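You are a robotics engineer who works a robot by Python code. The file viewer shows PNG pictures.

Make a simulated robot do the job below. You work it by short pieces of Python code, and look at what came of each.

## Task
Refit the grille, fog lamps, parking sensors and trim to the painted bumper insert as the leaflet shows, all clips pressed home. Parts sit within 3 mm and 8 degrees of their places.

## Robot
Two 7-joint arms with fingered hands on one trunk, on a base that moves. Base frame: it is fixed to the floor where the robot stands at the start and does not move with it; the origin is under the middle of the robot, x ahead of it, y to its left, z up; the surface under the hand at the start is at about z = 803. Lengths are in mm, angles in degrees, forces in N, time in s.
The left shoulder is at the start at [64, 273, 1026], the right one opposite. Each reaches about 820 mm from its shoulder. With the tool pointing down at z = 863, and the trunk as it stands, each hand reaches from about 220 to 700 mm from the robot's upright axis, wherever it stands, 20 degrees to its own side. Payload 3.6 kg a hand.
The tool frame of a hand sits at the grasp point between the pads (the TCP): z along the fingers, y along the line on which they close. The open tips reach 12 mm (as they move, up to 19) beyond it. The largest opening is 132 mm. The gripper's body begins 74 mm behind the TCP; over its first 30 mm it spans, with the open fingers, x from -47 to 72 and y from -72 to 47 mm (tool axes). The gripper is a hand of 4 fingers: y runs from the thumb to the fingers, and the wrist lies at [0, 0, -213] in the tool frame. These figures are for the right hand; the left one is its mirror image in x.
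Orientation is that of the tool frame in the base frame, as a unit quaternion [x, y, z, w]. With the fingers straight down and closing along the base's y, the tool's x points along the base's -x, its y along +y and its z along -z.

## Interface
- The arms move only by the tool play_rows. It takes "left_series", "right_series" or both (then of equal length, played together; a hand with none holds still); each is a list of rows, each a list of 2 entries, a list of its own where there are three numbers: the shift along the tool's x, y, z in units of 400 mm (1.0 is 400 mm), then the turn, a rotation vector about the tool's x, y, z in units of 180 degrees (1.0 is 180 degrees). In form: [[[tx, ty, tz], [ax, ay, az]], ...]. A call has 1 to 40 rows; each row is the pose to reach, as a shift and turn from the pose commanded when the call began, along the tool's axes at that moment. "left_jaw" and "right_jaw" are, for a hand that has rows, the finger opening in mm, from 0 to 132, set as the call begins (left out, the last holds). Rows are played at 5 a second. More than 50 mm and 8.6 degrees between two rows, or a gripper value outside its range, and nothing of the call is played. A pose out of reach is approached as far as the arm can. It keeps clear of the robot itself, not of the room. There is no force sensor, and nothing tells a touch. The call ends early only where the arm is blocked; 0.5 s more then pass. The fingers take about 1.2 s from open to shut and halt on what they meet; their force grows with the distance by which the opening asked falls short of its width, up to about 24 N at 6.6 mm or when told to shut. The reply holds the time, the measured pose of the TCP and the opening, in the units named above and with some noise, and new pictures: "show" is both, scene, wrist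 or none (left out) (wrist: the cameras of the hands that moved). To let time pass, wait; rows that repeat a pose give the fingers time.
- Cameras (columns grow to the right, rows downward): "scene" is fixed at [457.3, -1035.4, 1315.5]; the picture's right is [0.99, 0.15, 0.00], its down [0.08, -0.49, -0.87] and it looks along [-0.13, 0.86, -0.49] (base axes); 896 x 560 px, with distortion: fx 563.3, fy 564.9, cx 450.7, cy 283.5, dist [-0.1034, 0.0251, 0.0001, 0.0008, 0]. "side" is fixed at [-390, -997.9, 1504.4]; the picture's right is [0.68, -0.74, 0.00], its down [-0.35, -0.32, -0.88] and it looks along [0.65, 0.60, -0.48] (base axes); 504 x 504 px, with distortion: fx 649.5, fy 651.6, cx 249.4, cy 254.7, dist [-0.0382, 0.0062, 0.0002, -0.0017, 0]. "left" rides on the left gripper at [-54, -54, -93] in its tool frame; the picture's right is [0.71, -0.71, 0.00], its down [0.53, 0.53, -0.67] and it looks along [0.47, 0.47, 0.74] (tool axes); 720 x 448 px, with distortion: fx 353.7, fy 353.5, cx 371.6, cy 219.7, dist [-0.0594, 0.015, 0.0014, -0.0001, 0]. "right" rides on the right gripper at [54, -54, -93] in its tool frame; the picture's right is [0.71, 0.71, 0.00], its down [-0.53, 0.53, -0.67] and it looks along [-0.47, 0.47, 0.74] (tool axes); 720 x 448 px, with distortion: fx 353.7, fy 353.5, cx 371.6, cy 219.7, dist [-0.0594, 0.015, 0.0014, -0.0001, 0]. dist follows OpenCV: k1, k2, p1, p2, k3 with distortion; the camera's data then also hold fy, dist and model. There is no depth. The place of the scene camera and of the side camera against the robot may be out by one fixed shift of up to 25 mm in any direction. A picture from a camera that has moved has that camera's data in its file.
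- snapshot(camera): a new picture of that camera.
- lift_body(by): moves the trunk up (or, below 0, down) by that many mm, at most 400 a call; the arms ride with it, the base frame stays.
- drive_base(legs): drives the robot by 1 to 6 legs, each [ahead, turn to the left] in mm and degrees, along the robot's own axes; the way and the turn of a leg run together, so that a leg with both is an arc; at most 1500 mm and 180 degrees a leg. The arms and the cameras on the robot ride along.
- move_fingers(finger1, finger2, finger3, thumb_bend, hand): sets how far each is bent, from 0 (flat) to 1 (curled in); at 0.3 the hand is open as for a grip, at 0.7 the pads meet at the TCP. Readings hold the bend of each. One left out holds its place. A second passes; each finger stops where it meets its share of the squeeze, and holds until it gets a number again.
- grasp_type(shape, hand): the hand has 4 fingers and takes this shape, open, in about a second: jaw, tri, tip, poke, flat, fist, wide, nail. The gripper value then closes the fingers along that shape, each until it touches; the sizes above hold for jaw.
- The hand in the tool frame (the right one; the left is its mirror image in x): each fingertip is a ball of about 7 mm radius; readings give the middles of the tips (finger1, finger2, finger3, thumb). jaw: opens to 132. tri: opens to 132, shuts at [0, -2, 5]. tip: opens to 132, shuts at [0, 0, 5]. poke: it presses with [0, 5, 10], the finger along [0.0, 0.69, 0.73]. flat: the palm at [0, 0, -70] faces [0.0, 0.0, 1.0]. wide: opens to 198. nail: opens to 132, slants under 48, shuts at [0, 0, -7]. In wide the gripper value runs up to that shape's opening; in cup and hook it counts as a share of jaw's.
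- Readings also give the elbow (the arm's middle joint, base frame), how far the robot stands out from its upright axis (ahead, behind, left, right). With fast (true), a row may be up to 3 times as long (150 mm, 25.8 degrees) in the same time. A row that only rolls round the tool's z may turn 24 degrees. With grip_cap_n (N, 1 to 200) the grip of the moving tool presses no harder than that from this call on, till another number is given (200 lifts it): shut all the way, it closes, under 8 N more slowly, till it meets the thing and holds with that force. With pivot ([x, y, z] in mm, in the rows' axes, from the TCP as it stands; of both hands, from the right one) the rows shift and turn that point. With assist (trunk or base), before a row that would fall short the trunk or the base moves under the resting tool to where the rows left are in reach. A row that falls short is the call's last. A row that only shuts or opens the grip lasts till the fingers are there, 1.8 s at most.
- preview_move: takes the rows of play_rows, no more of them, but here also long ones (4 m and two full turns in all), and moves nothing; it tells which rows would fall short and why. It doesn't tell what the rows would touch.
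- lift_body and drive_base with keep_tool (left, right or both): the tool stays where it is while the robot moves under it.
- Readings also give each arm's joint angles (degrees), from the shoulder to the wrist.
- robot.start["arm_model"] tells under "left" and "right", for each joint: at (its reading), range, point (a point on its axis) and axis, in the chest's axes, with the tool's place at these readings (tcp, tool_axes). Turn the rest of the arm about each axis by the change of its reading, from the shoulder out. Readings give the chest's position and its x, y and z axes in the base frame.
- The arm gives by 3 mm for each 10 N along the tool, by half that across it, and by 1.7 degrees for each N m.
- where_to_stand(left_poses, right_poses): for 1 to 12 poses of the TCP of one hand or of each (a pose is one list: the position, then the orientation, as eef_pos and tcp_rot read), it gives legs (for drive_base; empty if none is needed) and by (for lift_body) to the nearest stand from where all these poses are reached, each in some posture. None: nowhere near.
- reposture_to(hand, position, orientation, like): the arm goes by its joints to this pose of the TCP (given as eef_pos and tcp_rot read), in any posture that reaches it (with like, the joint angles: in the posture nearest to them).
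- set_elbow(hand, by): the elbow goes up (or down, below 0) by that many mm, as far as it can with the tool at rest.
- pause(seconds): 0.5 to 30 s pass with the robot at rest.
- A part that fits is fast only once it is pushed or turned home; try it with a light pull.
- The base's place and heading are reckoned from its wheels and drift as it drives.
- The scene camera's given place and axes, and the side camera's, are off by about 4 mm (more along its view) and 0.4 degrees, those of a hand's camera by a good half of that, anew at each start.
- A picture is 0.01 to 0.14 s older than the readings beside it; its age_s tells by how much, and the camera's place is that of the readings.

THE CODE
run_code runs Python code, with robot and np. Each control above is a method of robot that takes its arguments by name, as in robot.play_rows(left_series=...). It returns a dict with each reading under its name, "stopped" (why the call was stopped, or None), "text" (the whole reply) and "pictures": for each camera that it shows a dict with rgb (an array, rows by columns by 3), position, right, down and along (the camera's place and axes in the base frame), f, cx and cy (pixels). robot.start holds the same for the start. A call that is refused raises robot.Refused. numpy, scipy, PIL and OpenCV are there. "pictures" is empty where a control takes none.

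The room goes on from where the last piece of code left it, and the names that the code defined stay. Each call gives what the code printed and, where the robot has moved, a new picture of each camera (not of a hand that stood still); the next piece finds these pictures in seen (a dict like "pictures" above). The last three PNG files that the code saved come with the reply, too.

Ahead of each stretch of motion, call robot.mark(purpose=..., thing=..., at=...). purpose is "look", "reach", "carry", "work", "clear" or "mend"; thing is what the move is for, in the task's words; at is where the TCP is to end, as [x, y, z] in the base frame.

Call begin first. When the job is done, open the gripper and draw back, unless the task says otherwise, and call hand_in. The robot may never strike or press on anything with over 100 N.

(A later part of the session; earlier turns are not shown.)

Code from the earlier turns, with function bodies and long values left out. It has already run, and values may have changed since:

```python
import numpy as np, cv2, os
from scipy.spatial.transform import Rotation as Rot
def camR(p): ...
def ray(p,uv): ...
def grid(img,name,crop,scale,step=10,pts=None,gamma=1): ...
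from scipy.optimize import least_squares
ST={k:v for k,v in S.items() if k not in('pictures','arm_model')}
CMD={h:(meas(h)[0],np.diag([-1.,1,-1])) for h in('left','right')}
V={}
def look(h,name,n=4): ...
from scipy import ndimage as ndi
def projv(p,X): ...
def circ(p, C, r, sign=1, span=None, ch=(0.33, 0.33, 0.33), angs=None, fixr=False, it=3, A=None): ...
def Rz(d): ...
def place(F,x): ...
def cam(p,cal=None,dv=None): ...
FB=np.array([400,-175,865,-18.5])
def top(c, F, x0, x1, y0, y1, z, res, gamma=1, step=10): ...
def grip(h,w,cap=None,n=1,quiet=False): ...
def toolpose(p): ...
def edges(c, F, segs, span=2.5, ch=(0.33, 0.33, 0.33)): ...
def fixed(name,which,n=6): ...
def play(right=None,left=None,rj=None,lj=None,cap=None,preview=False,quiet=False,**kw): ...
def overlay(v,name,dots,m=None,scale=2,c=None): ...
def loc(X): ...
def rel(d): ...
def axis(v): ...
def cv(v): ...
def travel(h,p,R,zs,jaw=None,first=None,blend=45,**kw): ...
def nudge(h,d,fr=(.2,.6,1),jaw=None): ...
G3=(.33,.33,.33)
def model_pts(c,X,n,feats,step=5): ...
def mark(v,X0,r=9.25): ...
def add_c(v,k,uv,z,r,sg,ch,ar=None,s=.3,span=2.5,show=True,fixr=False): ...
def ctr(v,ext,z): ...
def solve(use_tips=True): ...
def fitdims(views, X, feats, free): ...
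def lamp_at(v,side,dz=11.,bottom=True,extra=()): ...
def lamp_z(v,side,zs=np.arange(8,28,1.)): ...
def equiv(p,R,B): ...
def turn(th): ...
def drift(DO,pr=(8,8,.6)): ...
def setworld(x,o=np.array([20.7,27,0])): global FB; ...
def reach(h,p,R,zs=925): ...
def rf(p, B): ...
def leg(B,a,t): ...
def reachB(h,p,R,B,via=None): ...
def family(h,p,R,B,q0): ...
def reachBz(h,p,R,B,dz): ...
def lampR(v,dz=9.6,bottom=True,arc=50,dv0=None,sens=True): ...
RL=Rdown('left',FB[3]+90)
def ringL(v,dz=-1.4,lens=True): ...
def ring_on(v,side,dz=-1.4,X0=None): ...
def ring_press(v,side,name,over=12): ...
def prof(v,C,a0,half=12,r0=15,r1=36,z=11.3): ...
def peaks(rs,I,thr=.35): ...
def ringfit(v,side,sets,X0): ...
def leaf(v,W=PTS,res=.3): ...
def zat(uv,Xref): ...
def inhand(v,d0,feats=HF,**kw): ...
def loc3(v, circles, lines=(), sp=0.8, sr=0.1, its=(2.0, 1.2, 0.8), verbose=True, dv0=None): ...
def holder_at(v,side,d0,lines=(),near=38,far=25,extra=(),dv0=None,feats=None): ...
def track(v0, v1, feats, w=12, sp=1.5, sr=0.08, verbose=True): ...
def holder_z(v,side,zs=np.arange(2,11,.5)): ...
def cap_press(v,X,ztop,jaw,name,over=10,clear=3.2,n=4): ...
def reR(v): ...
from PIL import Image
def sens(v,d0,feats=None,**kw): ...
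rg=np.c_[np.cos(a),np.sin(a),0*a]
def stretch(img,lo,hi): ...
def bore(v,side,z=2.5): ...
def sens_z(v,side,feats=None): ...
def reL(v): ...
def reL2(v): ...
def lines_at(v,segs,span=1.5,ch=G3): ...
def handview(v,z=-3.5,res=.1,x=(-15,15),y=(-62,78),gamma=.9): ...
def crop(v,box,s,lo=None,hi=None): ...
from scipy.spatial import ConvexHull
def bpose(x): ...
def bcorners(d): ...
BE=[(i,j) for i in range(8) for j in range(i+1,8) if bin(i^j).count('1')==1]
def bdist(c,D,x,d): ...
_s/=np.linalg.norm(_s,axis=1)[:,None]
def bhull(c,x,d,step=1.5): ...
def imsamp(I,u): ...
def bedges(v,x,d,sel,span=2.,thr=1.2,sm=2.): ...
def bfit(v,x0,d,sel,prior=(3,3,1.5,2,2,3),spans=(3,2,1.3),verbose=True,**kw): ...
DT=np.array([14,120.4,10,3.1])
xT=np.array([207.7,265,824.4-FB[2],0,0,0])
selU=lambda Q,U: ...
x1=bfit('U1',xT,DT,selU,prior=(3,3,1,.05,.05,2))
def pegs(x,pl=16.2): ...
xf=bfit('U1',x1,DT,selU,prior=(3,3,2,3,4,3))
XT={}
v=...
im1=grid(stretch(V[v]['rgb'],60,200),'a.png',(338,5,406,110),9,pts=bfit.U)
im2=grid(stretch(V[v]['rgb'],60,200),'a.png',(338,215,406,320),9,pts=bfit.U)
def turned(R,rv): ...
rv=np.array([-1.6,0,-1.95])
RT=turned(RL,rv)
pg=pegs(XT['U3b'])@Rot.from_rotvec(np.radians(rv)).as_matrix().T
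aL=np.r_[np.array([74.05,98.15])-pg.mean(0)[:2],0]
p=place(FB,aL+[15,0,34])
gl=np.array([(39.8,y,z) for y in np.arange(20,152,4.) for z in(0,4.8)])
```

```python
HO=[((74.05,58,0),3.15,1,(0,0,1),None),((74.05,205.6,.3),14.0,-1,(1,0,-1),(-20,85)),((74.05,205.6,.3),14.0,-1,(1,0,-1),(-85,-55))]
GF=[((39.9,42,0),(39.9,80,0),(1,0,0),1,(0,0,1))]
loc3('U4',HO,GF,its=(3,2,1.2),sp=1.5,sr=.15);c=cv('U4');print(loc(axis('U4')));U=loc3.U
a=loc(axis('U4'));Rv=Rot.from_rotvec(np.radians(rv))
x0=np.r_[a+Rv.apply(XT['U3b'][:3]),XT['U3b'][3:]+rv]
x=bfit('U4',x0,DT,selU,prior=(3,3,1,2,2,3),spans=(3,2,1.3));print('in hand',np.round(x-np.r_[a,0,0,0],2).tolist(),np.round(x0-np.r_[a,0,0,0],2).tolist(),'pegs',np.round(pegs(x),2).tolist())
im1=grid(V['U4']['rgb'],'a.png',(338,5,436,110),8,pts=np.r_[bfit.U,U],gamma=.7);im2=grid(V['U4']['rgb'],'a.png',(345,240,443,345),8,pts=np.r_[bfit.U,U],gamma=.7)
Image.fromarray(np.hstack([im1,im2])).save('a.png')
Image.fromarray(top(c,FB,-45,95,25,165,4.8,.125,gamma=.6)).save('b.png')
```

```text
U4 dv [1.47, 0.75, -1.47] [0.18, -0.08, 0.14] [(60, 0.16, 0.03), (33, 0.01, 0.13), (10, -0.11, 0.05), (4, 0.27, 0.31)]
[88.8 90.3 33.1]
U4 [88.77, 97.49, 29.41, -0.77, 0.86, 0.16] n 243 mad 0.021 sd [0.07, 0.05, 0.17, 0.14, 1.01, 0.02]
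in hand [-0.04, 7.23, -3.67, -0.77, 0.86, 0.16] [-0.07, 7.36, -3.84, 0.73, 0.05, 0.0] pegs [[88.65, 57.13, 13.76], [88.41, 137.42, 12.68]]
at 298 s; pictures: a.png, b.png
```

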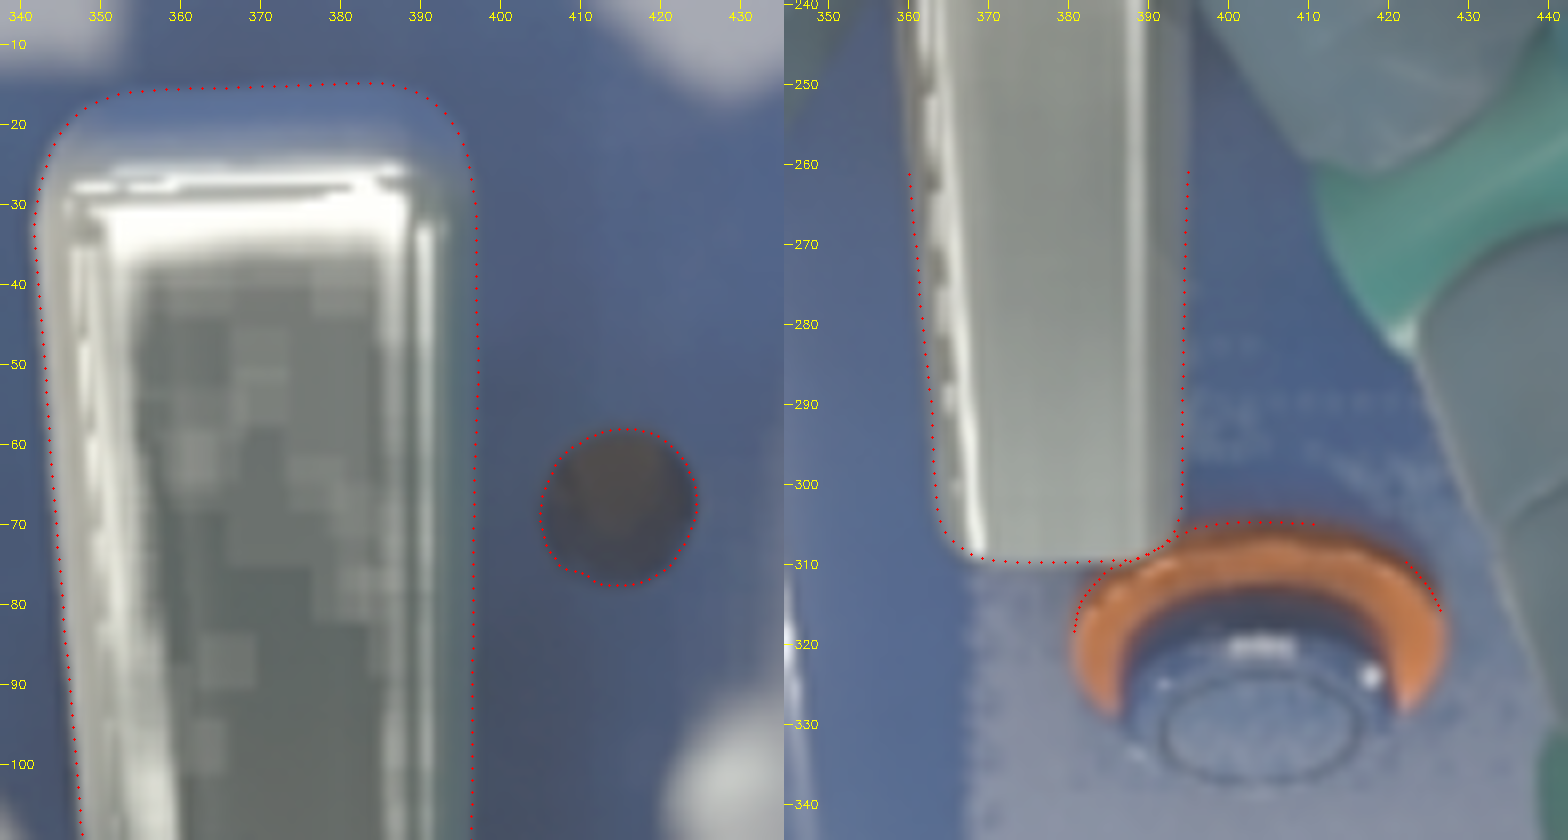

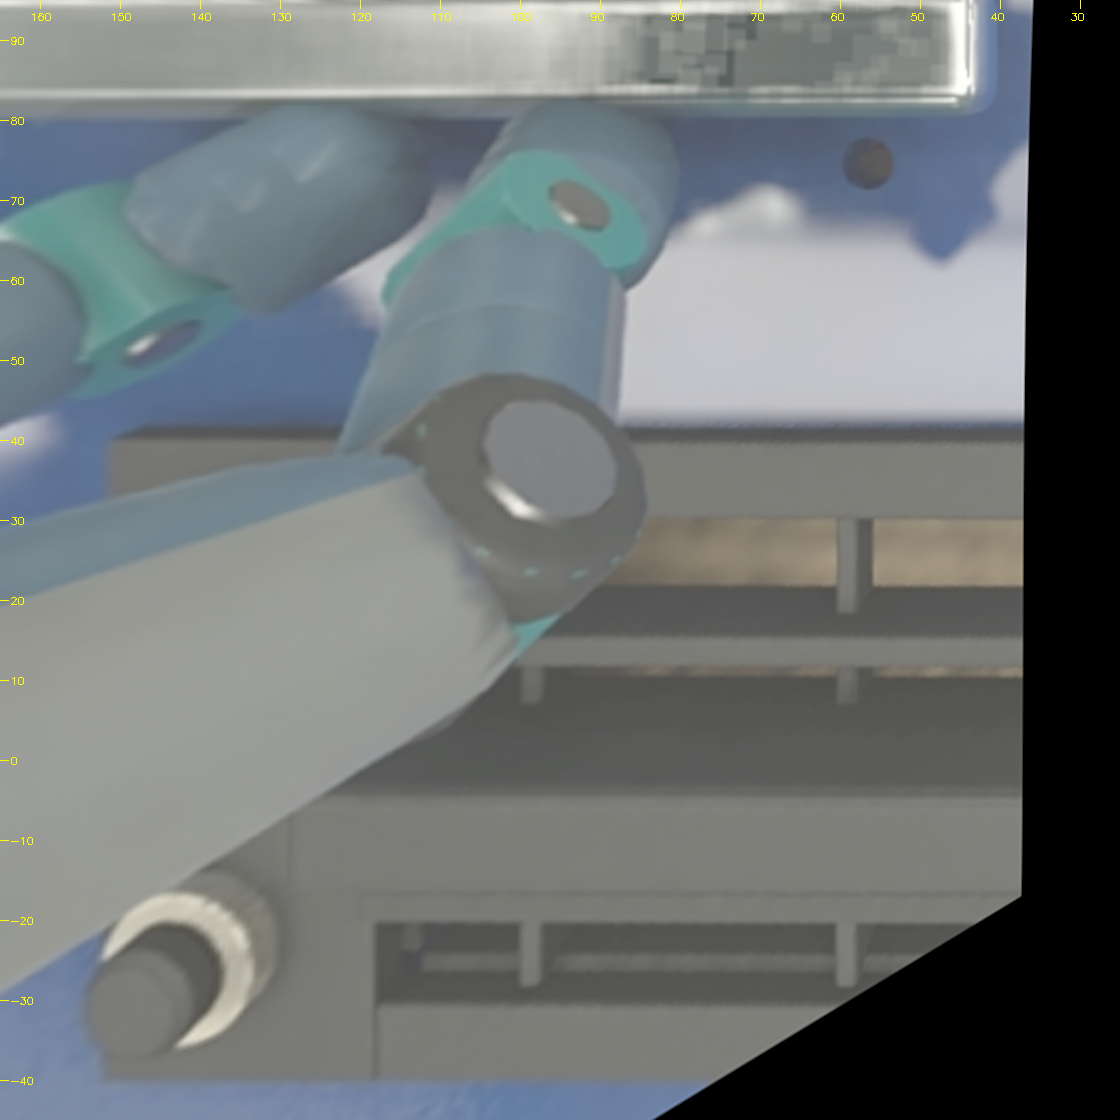

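```python
def mklines(v,L,span=1.0):
    out=[]
    for p0,p1,nr,sg,ch in L:
        p0,p1,nr=map(lambda a:np.array(a,float),(p0,p1,nr));m=(p0+p1)/2
        o=edges(cv(v),FB,[(p0,m,nr,sg),(m,p1,nr,sg)],span=span,ch=ch);out.append((tuple(p0+nr*o.mean()),tuple(p1+nr*o.mean()),tuple(nr),sg,ch));print(np.round(p0,1).tolist(),np.round(nr).tolist(),np.round(o,2).tolist())
    return out
GL0=[((39.85,40,4.8),(39.85,84,4.8),(1,0,0),-1,G3),((39.85,130,4.8),(39.85,150,4.8),(1,0,0),-1,G3),((-39.85,90,4.8),(-39.85,138,4.8),(-1,0,0),1,(-.5,0,1)),
     ((30.2,40,4.8),(30.2,54,4.8),(-1,0,0),1,(1,0,-.5)),((30.2,63,4.8),(30.2,80,4.8),(-1,0,0),1,(1,0,-.5)),((-30.4,70,4.8),(-30.4,115,4.8),(1,0,0),-1,G3),
     ((22.5,60.3,4.8),(29,60.3,4.8),(0,1,0),1,(1,0,-.5)),((34,151.7,4.8),(39,151.7,4.8),(0,1,0),1,(-.5,0,1)),((-29,118.2,4.8),(-22,118.2,4.8),(0,1,0),1,G3)]
GL1=mklines('U4',GL0)
HO=[((74.05,58,0),3.3,1,(0,0,1),None),((74.05,205.6,1.3),14.1,-1,(1,0,-1),(65,100)),((74.05,205.6,1.3),14.1,-1,(1,0,-1),(-100,-65)),((74.05,205.6,8.4),7.85,1,(0,0,1),None)]
loc3('U4',HO,[GL0[i] for i in(0,1,2,7)],its=(1.2,1,.8),sp=1.5,sr=.15,dv0=V['U4']['dv']);print(loc(axis('U4')))
GL1=mklines('U4',GL0)
C,r=circ(cv('U4'),place(FB,(74.05,58,0)),3.3,sign=1,ch=(0,0,1),span=1);print(loc(C)-[74.05,58,0],r)
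x=bfit('U4',x,DT,selU,prior=(3,3,1,2,2,3),spans=(2,1.3));print('pegs',np.round(pegs(x),2).tolist(),np.round(x-np.r_[loc(axis('U4')),0,0,0],2))
```

```text
[39.8, 40.0, 4.8] [1.0, 0.0, 0.0] [-0.16, -0.12]
[39.8, 130.0, 4.8] [1.0, 0.0, 0.0] [0.23, 0.23]
[-39.8, 90.0, 4.8] [-1.0, 0.0, 0.0] [0.27, 0.36]
[30.2, 40.0, 4.8] [-1.0, 0.0, 0.0] [0.12, 0.09]
[30.2, 63.0, 4.8] [-1.0, 0.0, 0.0] [0.09, 0.15]
[-30.4, 70.0, 4.8] [1.0, 0.0, 0.0] [-0.29, -0.21]
[22.5, 60.3, 4.8] [0.0, 1.0, 0.0] [0.18, 0.16]
[34.0, 151.7, 4.8] [0.0, 1.0, 0.0] [-0.1, -0.21]
[-29.0, 118.2, 4.8] [0.0, 1.0, 0.0] [0.1, 0.01]
U4 dv [1.26, 1.15, -1.2] [0.35, -0.15, 0.03] [(60, 0.0, 0.04), (11, -0.09, 0.03), (11, 0.1, 0.01), (62, 0.18, 0.16), (4, -0.13, 0.01), (4, 0.28, 0.01), (4, 0.02, 0.02), (4, -0.49, 0.04)]
[88.8 90.4 33.1]
[39.8, 40.0, 4.8] [1.0, 0.0, 0.0] [-0.15, -0.11]
[39.8, 130.0, 4.8] [1.0, 0.0, 0.0] [0.28, 0.28]
[-39.8, 90.0, 4.8] [-1.0, 0.0, 0.0] [0.05, -0.01]
[30.2, 40.0, 4.8] [-1.0, 0.0, 0.0] [0.11, 0.07]
[30.2, 63.0, 4.8] [-1.0, 0.0, 0.0] [0.06, 0.12]
[-30.4, 70.0, 4.8] [1.0, 0.0, 0.0] [-0.12, -0.01]
[22.5, 60.3, 4.8] [0.0, 1.0, 0.0] [0.15, 0.14]
[34.0, 151.7, 4.8] [0.0, 1.0, 0.0] [-0.4, -0.53]
[-29.0, 118.2, 4.8] [0.0, 1.0, 0.0] [-0.21, -0.29]
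[0. 0. 0.] 3.3184322991923074
U4 [88.72, 97.58, 29.44, -0.96, 0.8, 0.2] n 243 mad 0.021 sd [0.06, 0.05, 0.17, 0.14, 1.0, 0.02]
pegs [[88.64, 57.17, 13.92], [88.35, 137.46, 12.58]] [-0.   7.2 -3.7 -1.   0.8  0.2]
at 298 s; pictures: none, as the robot has not moved
```

```python
def steer(h,v,x,target,rv=(0,0,0),fr=None,jaw=None,ref=None):
    # brings the point ref (default: the middle between the peg tips) to target, turning by rv about it
    a=loc(axis(v));m=pegs(x).mean(0) if ref is None else np.array(ref);Q=Rot.from_rotvec(np.radians(rv));d=np.array(target)+Q.apply(a-m)-a
    p0,R0=CMD[h];dd=rel(d);ps=[(p0+np.r_[dd[:2]*f,dd[2]*g],turned(R0,np.array(rv)*f)) for f,g in (fr or [(1,.2),(1,.6),(1,1)])]
    print('move',np.round(d,2).tolist());return play(**{h:ps,h[0]+'j':jaw})
def trimL(v,x0):
    loc3(v,HO[1:3],GL1,its=(2.5,1.5,1.),sp=1.5,sr=.15,dv0=np.r_[0,0,0,V['U4']['dv'][3:]]);a=loc(axis(v));U=loc3.U
    x=bfit(v,np.r_[a+x0[:3],x0[3:]],DT,selU,prior=(3,3,1,2,2,3),spans=(3,2,1.3));pg=pegs(x)
    print('axis',np.round(a,2).tolist(),'in hand',np.round(x-np.r_[a,0,0,0],2).tolist(),'\npeg tips off',np.round(pg-[[74.05,58,0],[74.05,138.3,0]],2).tolist())
    grid(V[v]['rgb'],'a.png',(320,0,720,350),3,pts=np.r_[bfit.U[::2],U],gamma=.7);return x
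xh=x-np.r_[loc(axis('U4')),0,0,0]
steer('left','U4',x,(73.95,98.15,2.4),rv=(.85,0,-.2),fr=[(.3,.15),(.75,.45),(1,.75),(1,1)])
look('left','U5',n=24);x=trimL('U5',xh+[0,0,0,.85,0,-.2])
```

```text
move [-14.57, 0.54, -10.95]
left: t=299.5 pos [502.5 -97.9 882.1] err [-0.5  1.6  0.3] rot err [-0.04, 0.48, -0.01] w 18.0 q [57.0, 57.0, -52.0, 111.0, -102.0, 96.0, -50.0]
Traceback (most recent call last):
  File "code214", line 13, in <module>
    look('left','U5',n=24);x=trimL('U5',xh+[0,0,0,.85,0,-.2])
                             ~~~~~^^^^^^^^^^^^^^^^^^^^^^^^^^^
  File "code214", line 7, in trimL
    loc3(v,HO[1:3],GL1,its=(2.5,1.5,1.),sp=1.5,sr=.15,dv0=np.r_[0,0,0,V['U4']['dv'][3:]]);a=loc(axis(v));U=loc3.U
    ~~~~^^^^^^^^^^^^^^^^^^^^^^^^^^^^^^^^^^^^^^^^^^^^^^^^^^^^^^^^^^^^^^^^^^^^^^^^^^^^^^^^^
  File "code167", line 17, in loc3
    dv=least_squares(f,dv,loss='soft_l1',f_scale=.7).x
       ~~~~~~~~~~~~~^^^^^^^^^^^^^^^^^^^^^^^^^^^^^^^^
ValueError: Residuals are not finite in the initial point.
at 299 s; pictures: scene, left, side
```

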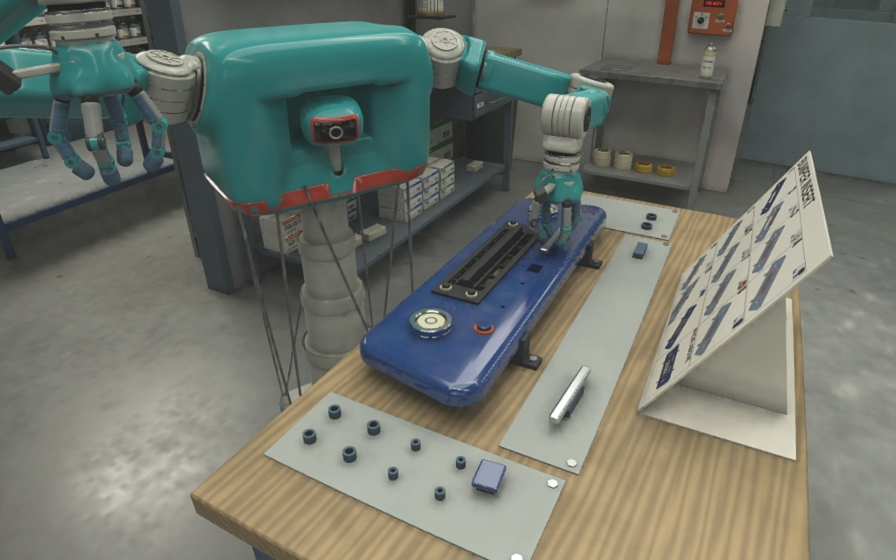

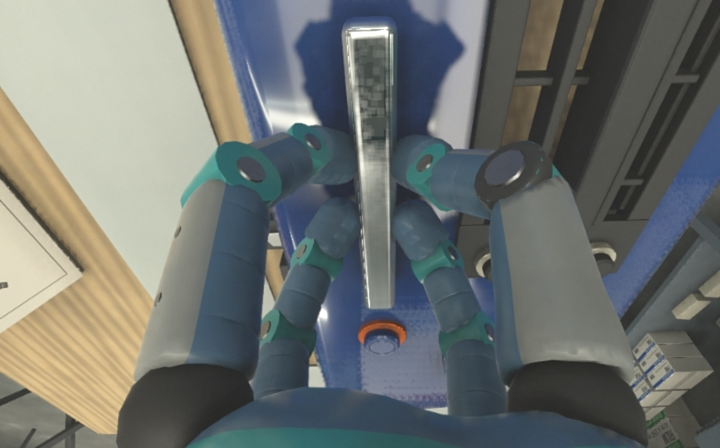

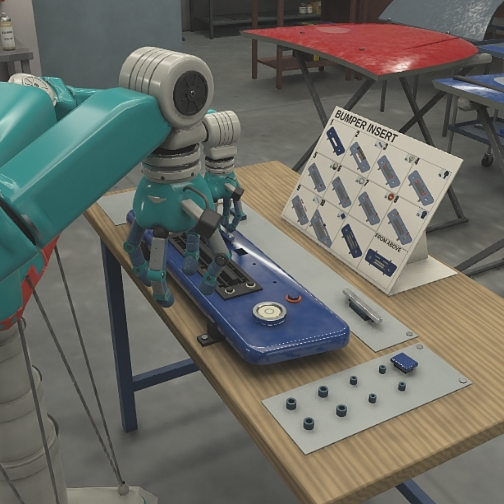

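```python
V['U5']['dv']=np.r_[V['U4']['dv']]
import warnings;warnings.simplefilter('ignore')
for L in GL1:
    p0,p1,nr=map(np.array,L[:3]);Ls=np.linspace(p0,p1,5);print(np.round(p0,1),np.round(edges(cv('U5'),FB,[(a,b,nr,L[3]) for a,b in zip(Ls[:-1],Ls[1:])],span=2.5,ch=L[4]),2))
Image.fromarray(np.hstack([top(cv(v),FB,-45,55,25,165,4.8,.16,gamma=.6) for v in('U4','U5')])).save('b.png')
grid(fixed('scU5','scene',n=24)['rgb'],'c.png',(525,225,575,280),16,gamma=.7)
```

```text
[39.7 40.   4.8] [1.6 1.7 1.7 1.7]
[ 40.1 130.    4.8] [ 0.6  0.  -2.1  nan]
[-39.9  90.    4.8] [-2.3 -2.3 -2.3 -2.2]
[30.1 40.   4.8] [-1.8 -1.8 -1.8 -1.8]
[30.1 63.   4.8] [-1.8 -1.9 -1.9 -1.9]
[-30.5  70.    4.8] [2.3 2.3 2.3 2.3]
[22.5 60.4  4.8] [-1.5 -1.6 -1.6 -1.6]
[ 34.  151.2   4.8] [-2.2 -0.6 -1.2 -1.9]
[-29.  118.    4.8] [-2.1 -2.2 -2.2 -2.3]
at 299 s; pictures: b.png, c.png
```

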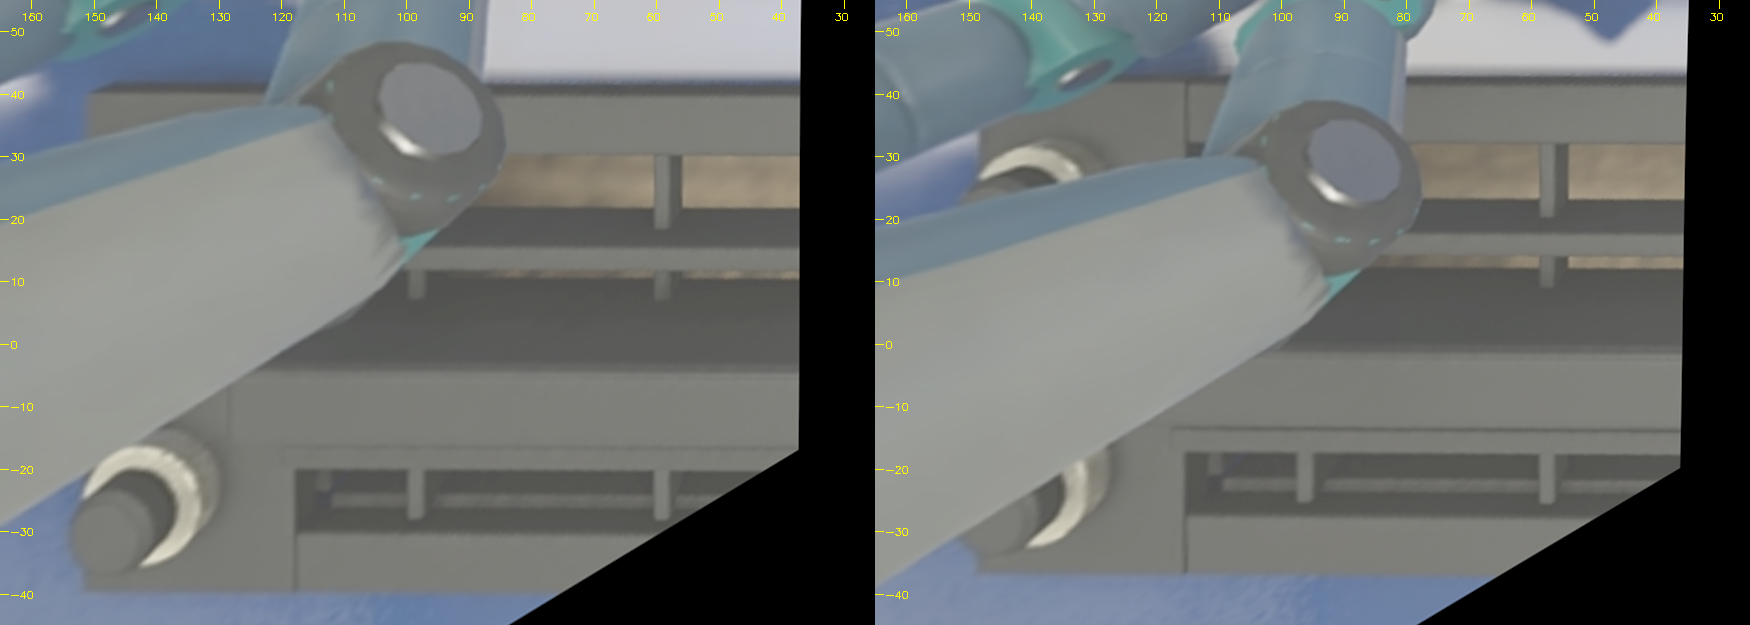

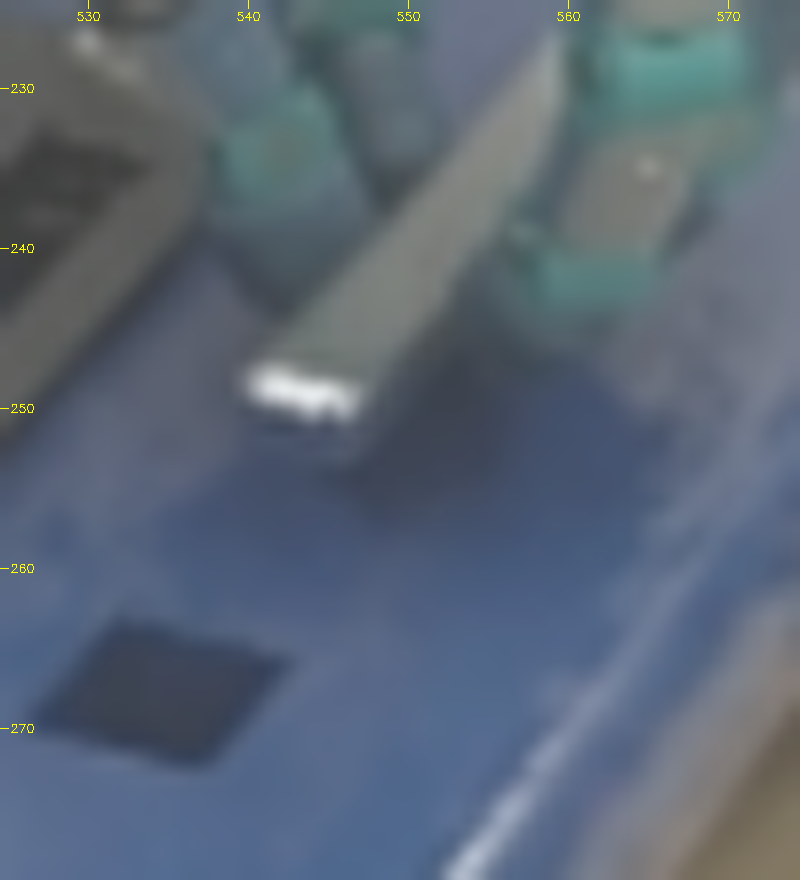

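```python
def mkcirc(v,Cs,span=1.2):
    out=[];c=cv(v)
    for X,r,sg,ch,ar in Cs:
        Xb=place(FB,X);az=np.degrees(np.arctan2(*(c['position']-Xb)[1::-1]));C,r2=circ(c,Xb,r,sign=sg,ch=ch,angs=az+np.arange(*(ar or(0,360)),3.),span=span,fixr=ar is not None and ar[1]-ar[0]<150);print(np.round(loc(C),2).tolist(),round(r2,2),round(circ.res,3));out.append((tuple(loc(C)),r2,sg,ch,ar))
    return out
HC=mkcirc('U4',[((74.05,205.6,1.0),14.1,-1,(1,0,-1),(-10,105)),((74.05,205.6,2.3),10.5,1,(1,0,-1),(-100,100))])
HC=mkcirc('U4',[((74.05,205.6,2.3),10.5,1,(1,0,-1),(-100,100))])
GL2=[GL1[i] for i in(0,2,3,4,5,6,8)]+mklines('U4',[((-27,100,4.8),(-21,100,4.8),(0,1,0),-1,G3),((-27,97.2,4.8),(-21,97.2,4.8),(0,-1,0),-1,G3),((-27,60.3,4.8),(-21,60.3,4.8),(0,1,0),-1,G3)])
def trimL(v,x0,dv0=None):
    loc3(v,HC,GL2[:7],its=(3,2,1.5),sp=2,sr=.15,verbose=False,dv0=dv0);loc3(v,HC,GL2,its=(1.2,1.),sp=2,sr=.2,dv0=V[v]['dv']);a=loc(axis(v));U=loc3.U
    x=bfit(v,np.r_[a+x0[:3],x0[3:]],DT,selU,prior=(3,3,1,2,2,3),spans=(3,2,1.3));pg=pegs(x)
    print('axis',np.round(a,2).tolist(),'in hand',np.round(x-np.r_[a,0,0,0],2).tolist(),'\npeg tips off',np.round(pg-[[74.05,58,0],[74.05,138.3,0]],2).tolist())
    grid(V[v]['rgb'],'a.png',(320,0,720,370),3,pts=np.r_[bfit.U[::2],U],gamma=.7);return x
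x=trimL('U5',xh+[0,0,0,.85,0,-.2])
```

```text
[73.95, 204.81, 1.0] 14.1 0.107
[74.23, 205.71, 2.3] 10.05 0.045
[74.23, 205.71, 2.3] 10.05 0.045
[-27.0, 100.0, 4.8] [0.0, 1.0, 0.0] [-0.45, -0.07]
[-27.0, 97.2, 4.8] [0.0, -1.0, 0.0] [0.06, -0.27]
[-27.0, 60.3, 4.8] [0.0, 1.0, 0.0] [-0.01, 0.13]
U5 dv [0.35, 2.24, -0.49] [0.27, 0.07, 0.19] [(45, -0.0, 0.02), (4, -0.04, 0.03), (4, 0.0, 0.02), (4, -0.0, 0.01), (4, -0.03, 0.03), (4, 0.04, 0.08), (4, 0.0, 0.02), (4, 0.09, 0.07), (4, -0.06, 0.02), (4, 0.12, 0.08), (4, 0.04, 0.03)]
U5 [74.1, 98.62, 17.61, -1.17, 0.87, -0.3] n 222 mad 0.014 sd [0.06, 0.05, 0.16, 0.14, 0.98, 0.03]
axis [74.1, 91.25, 21.32] in hand [0.0, 7.37, -3.71, -1.17, 0.87, -0.3] 
peg tips off [[-0.39, 0.14, 2.24], [0.01, 0.13, 0.59]]
at 299 s; pictures: a.png
```

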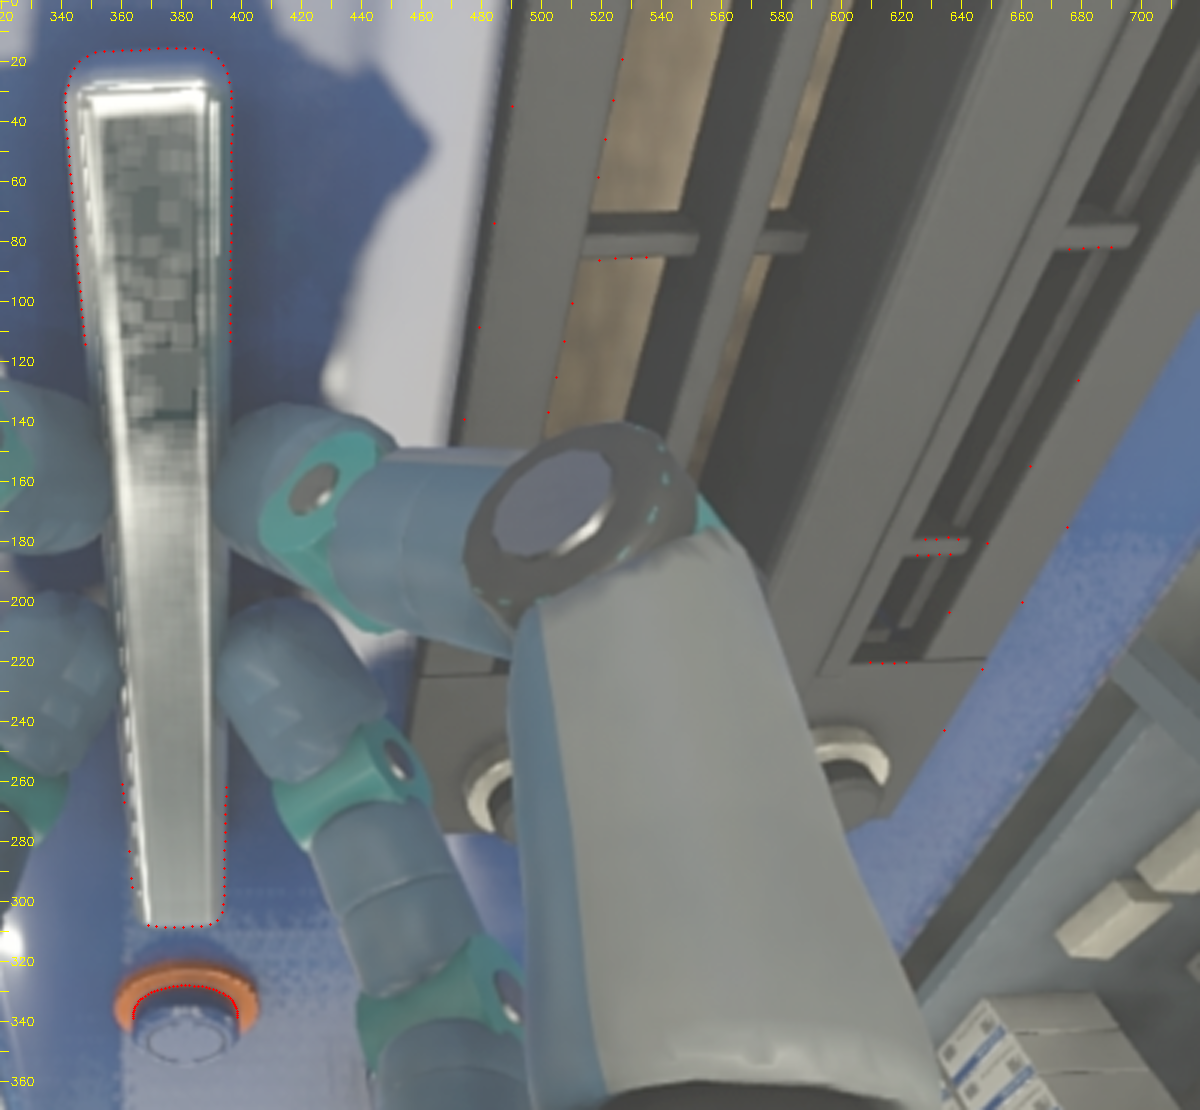

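```python
xh=x-np.r_[loc(axis('U5')),0,0,0];m=pegs(x).mean(0)
steer('left','U5',x,m+[.1,-.1,-4.5],rv=(.4,0,.2),fr=[(1,.2),(1,.5),(1,.75),(1,1)])
look('left','U6',n=20);x=trimL('U6',xh+[0,0,0,.4,0,.2]);print(ST['left_fingertips'])
```

```text
move [0.12, -0.24, -4.55]
left: t=300.8 pos [501.9 -97.8 876.2] err [-1.2  2.  -1. ] rot err [0.19, 0.08, 0.3] w 17.9 q [57.0, 57.0, -52.0, 111.0, -102.0, 96.0, -49.0]
U6 dv [0.5, 0.43, -1.65] [0.2, 0.0, 0.28] [(45, -0.01, 0.03), (4, -0.04, 0.01), (4, 0.05, 0.05), (4, -0.02, 0.0), (4, -0.01, 0.01), (4, 0.02, 0.07), (4, 0.04, 0.02), (4, 0.06, 0.06), (4, -0.16, 0.03), (4, 0.14, 0.05), (4, 0.09, 0.07)]
U6 [73.76, 98.64, 13.28, -0.27, 1.35, -0.06] n 219 mad 0.026 sd [0.07, 0.06, 0.17, 0.14, 0.93, 0.04]
axis [73.72, 91.2, 16.93] in hand [0.04, 7.44, -3.66, -0.27, 1.35, -0.06] 
peg tips off [[-0.71, 0.41, -2.73], [-0.63, 0.41, -3.11]]
[[-16.8, -0.2, 5.3], [-0.5, 16.2, 5.7], [17.2, -0.7, 4.4], [0.1, -15.7, 4.5]]
at 301 s; pictures: scene, left, side, a.png
```

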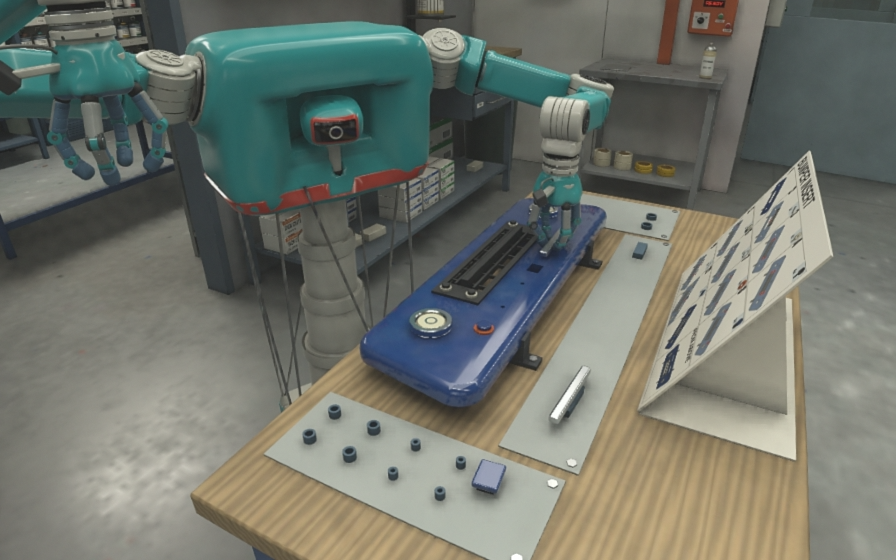

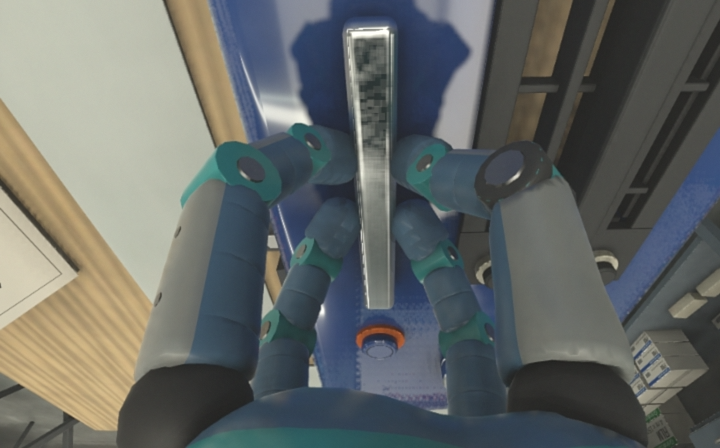

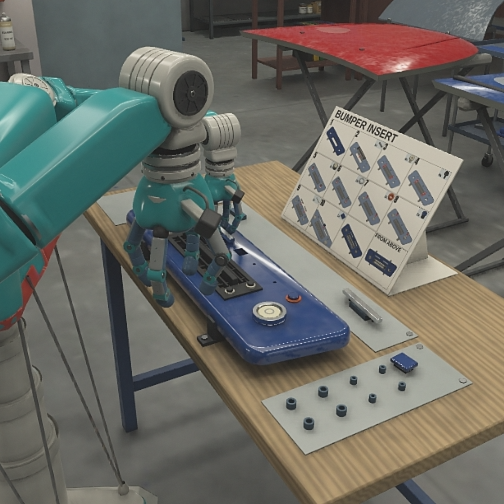

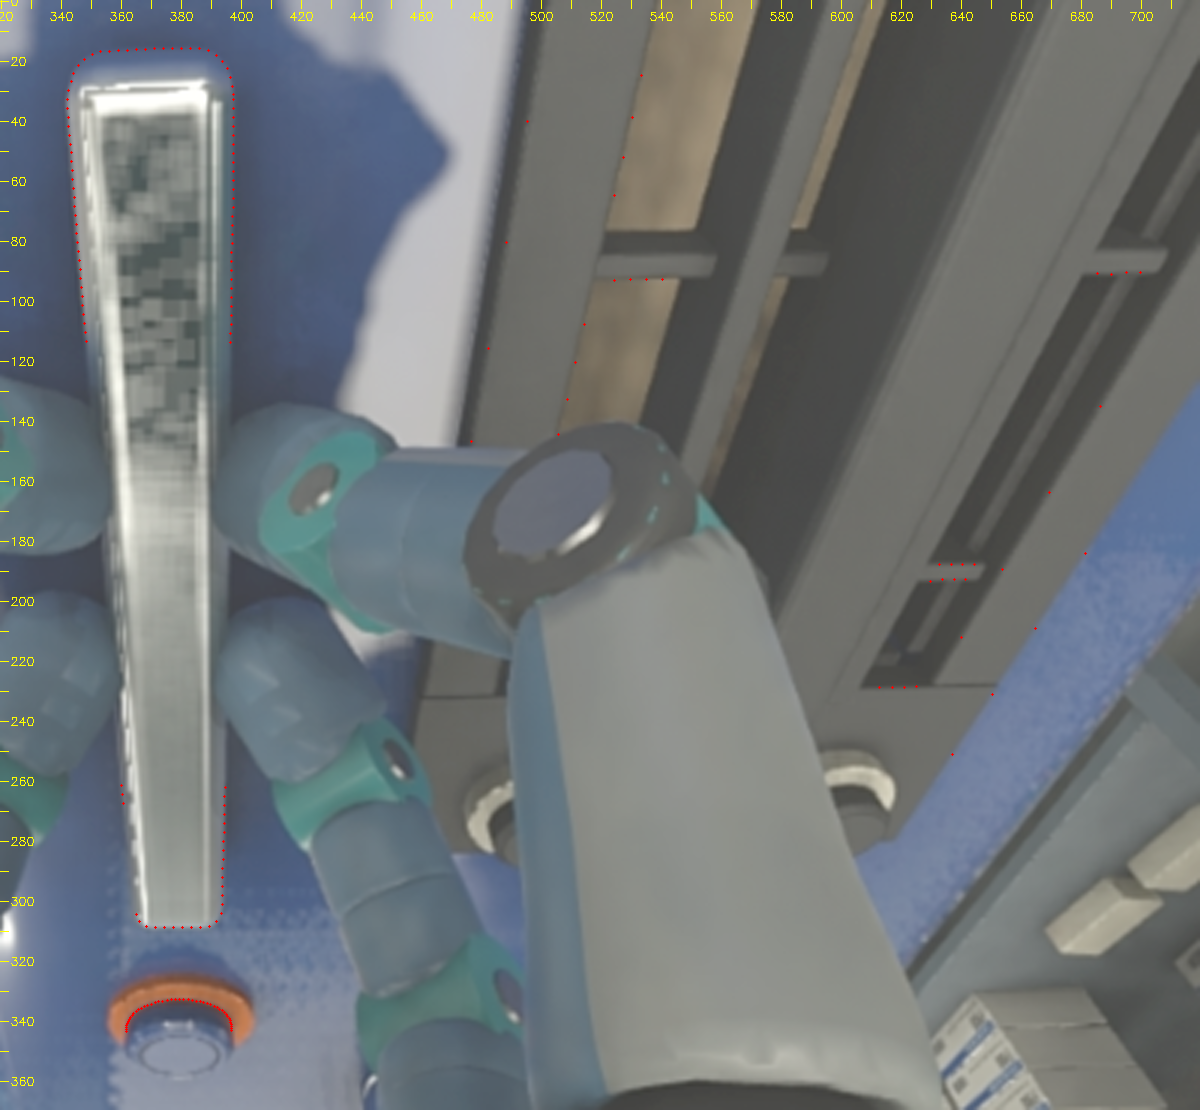

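```python
nudge('left',(.3,-.2,-2.0),fr=(.5,1))
grip('left',30)
look('left','U7',n=20);xh=x-np.r_[loc(axis('U6')),0,0,0];x=trimL('U7',xh+[0,0,-1,0,0,0])
```

```text
left: t=301.7 pos [502.9 -99.3 874.8] err [-0.4  0.8 -0.4] rot err [0.19, 0.08, 0.3] w 17.8 q [56.0, 57.0, -52.0, 110.0, -103.0, 96.0, -50.0]
left: t=302.8 pos [503.  -99.3 874.8] err [-0.3  0.8 -0.4] rot err [0.19, 0.08, 0.3] w 29.6 q [56.0, 57.0, -52.0, 110.0, -103.0, 96.0, -50.0]
U7 dv [1.52, 0.83, -0.28] [0.29, 0.02, 0.2] [(45, -0.0, 0.01), (4, -0.06, 0.02), (4, 0.01, 0.02), (4, 0.0, 0.01), (4, -0.07, 0.04), (4, 0.03, 0.01), (4, 0.02, 0.01), (4, 0.09, 0.07), (4, -0.15, 0.03), (4, 0.13, 0.03), (4, 0.09, 0.08)]
U7 [74.42, 99.53, 8.81, -0.64, 2.28, -0.18] n 205 mad 0.017 sd [0.09, 0.06, 0.17, 0.14, 1.46, 0.03]
axis [74.72, 91.49, 14.7] in hand [-0.3, 8.04, -5.89, -0.64, 2.28, -0.18] 
peg tips off [[-0.4, 1.2, -6.93], [-0.16, 1.2, -7.82]]
at 303 s; pictures: scene, left, side, a.png
```

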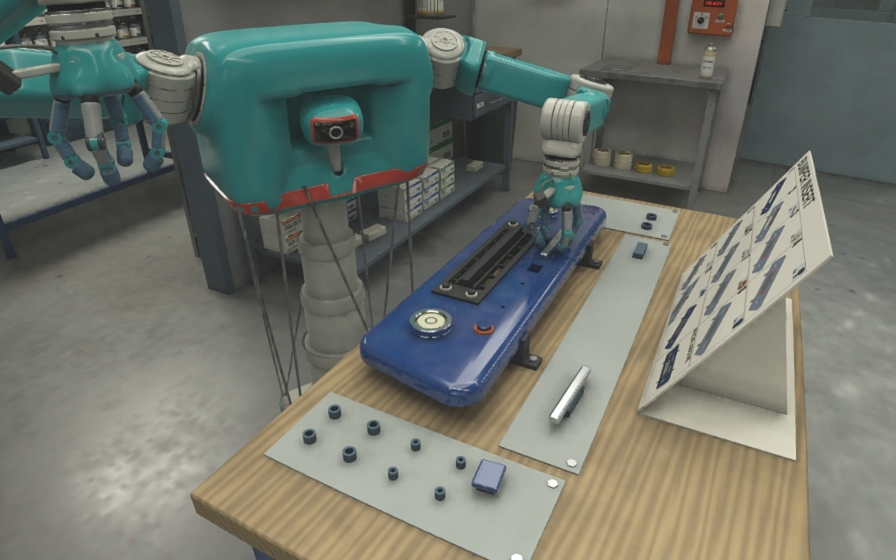

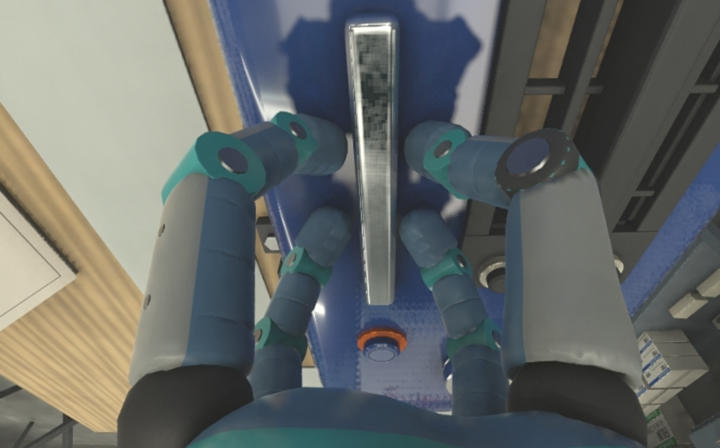

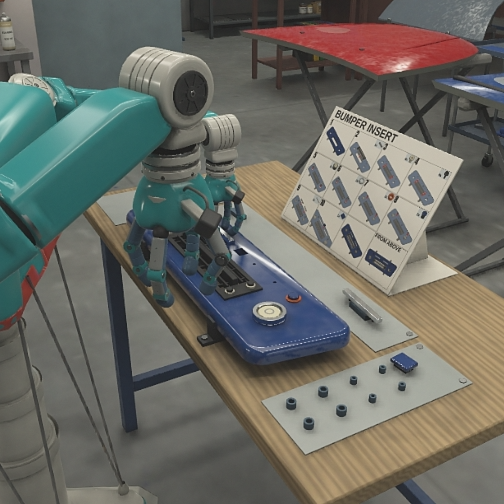

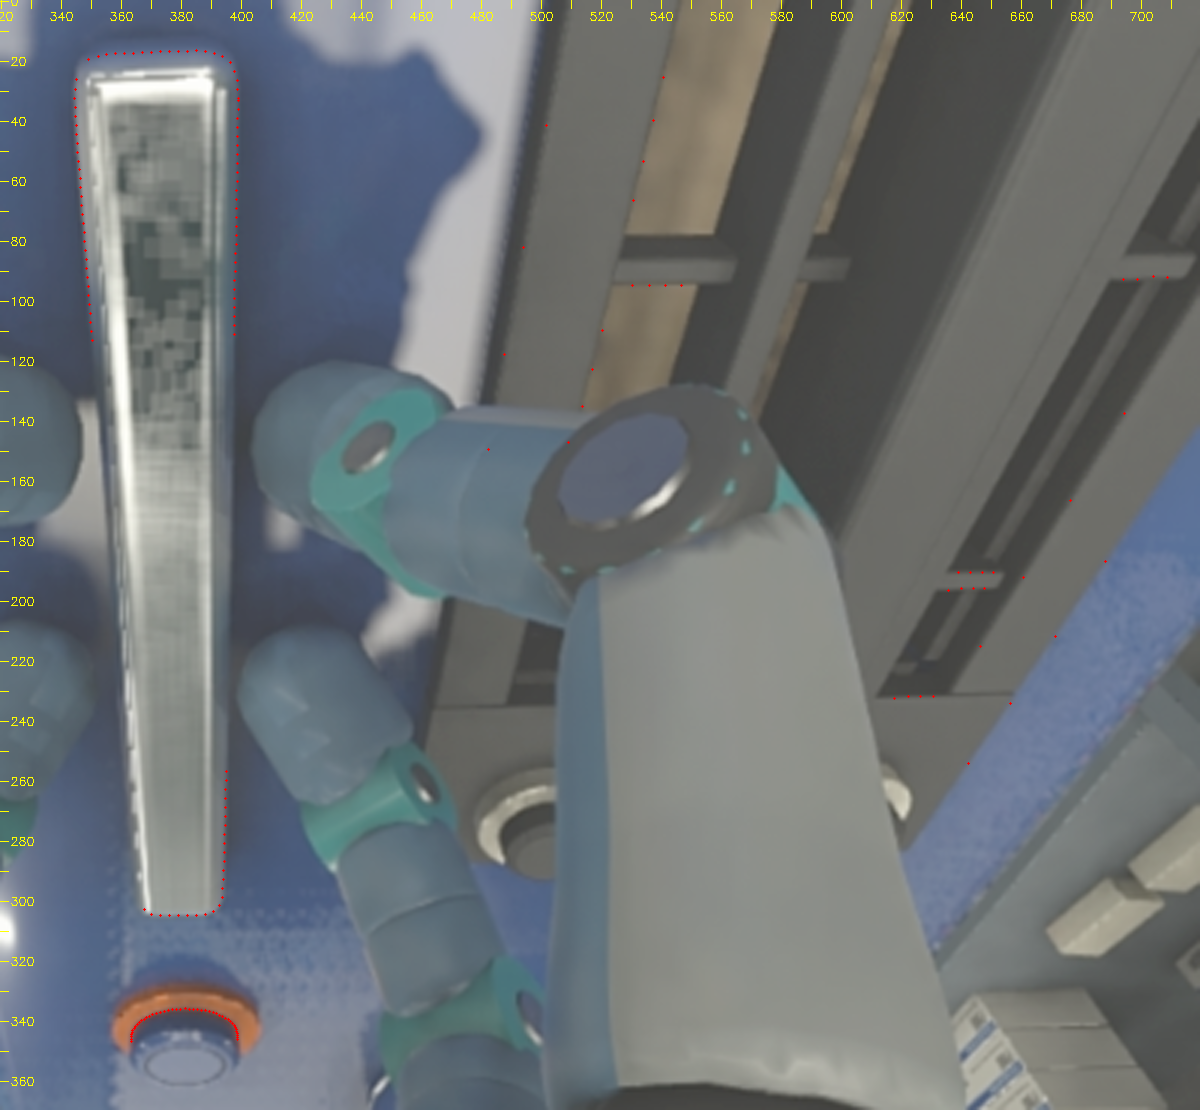

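```python
x=bfit('U7',np.array([74.3,98.2,10,0,0,0.]),DT,selU,prior=(3,1,1,1,1,3),spans=(1.5,1.2))
def peg_press(h,v,ys,name,ztop=10,over=9.5,bias=(-.3,-.5)):
    a=loc(axis(v));p0,R0=CMD[h];P=lambda y,z:(p0+rel(np.array([74.05+bias[0],y+bias[1],z])-a),R0);zc=ztop+15.2;hi=zc+4
    robot.mark(purpose='work',thing=name,at=place(FB,(74.05,ys[-1],zc)).tolist())
    y0=a[1]-bias[1]
    play(**{h:[P(y0,a[2]+9),P(y0+.1*(ys[0]-y0),hi)]},quiet=True)
    ps=[P(y0+f*(ys[0]-y0),hi) for f in(.45,.85,1)]+[P(ys[0],z) for z in np.linspace(hi,zc-over,5)[1:]]
    play(**{h:ps,h[0]+'j':0},cap=20)
    ps=[P(ys[0],zc+1)]+[P(ys[0]+f*(ys[1]-ys[0]),hi+g) for f,g in((.05,2),(.35,4),(.7,4),(.95,2),(1,0))]+[P(ys[1],z) for z in np.linspace(hi,zc-over,5)[1:]]
    play(**{h:ps})
if abs(x[2]-10)<1.2 and abs(x[3])<1:
    peg_press('left','U7',(58,138.3),'left trim strip')
    look('left','U8',n=10);print(ST['left_fingertips'],loc(toolpose('U8')[0]))
```

```text
U7 [74.33, 98.53, 9.01, -0.13, 0.47, -0.19] n 198 mad 0.022 sd [0.07, 0.07, 0.17, 0.15, 1.08, 0.03]
left: t=305.4 pos [ 490.  -132.6  882.3] err [-1.3 -0.7  6.1] rot err [-0.35, -0.12, 0.31] w 0.0 q [60.0, 51.0, -54.0, 106.0, -103.0, 97.0, -48.0]
left: t=307.6 pos [516.8 -56.1 882.9] err [-0.7 -0.1  6.7] rot err [-0.03, -0.05, 0.21] w 0.0 q [53.0, 65.0, -50.0, 116.0, -100.0, 94.0, -52.0]
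[[-6.3, 0.0, 4.6], [-0.3, 5.2, 4.7], [6.5, 1.0, 4.8], [0.5, -5.8, 4.9]] [ 74.5 137.2  25. ]
at 308 s; pictures: scene, left, side
```

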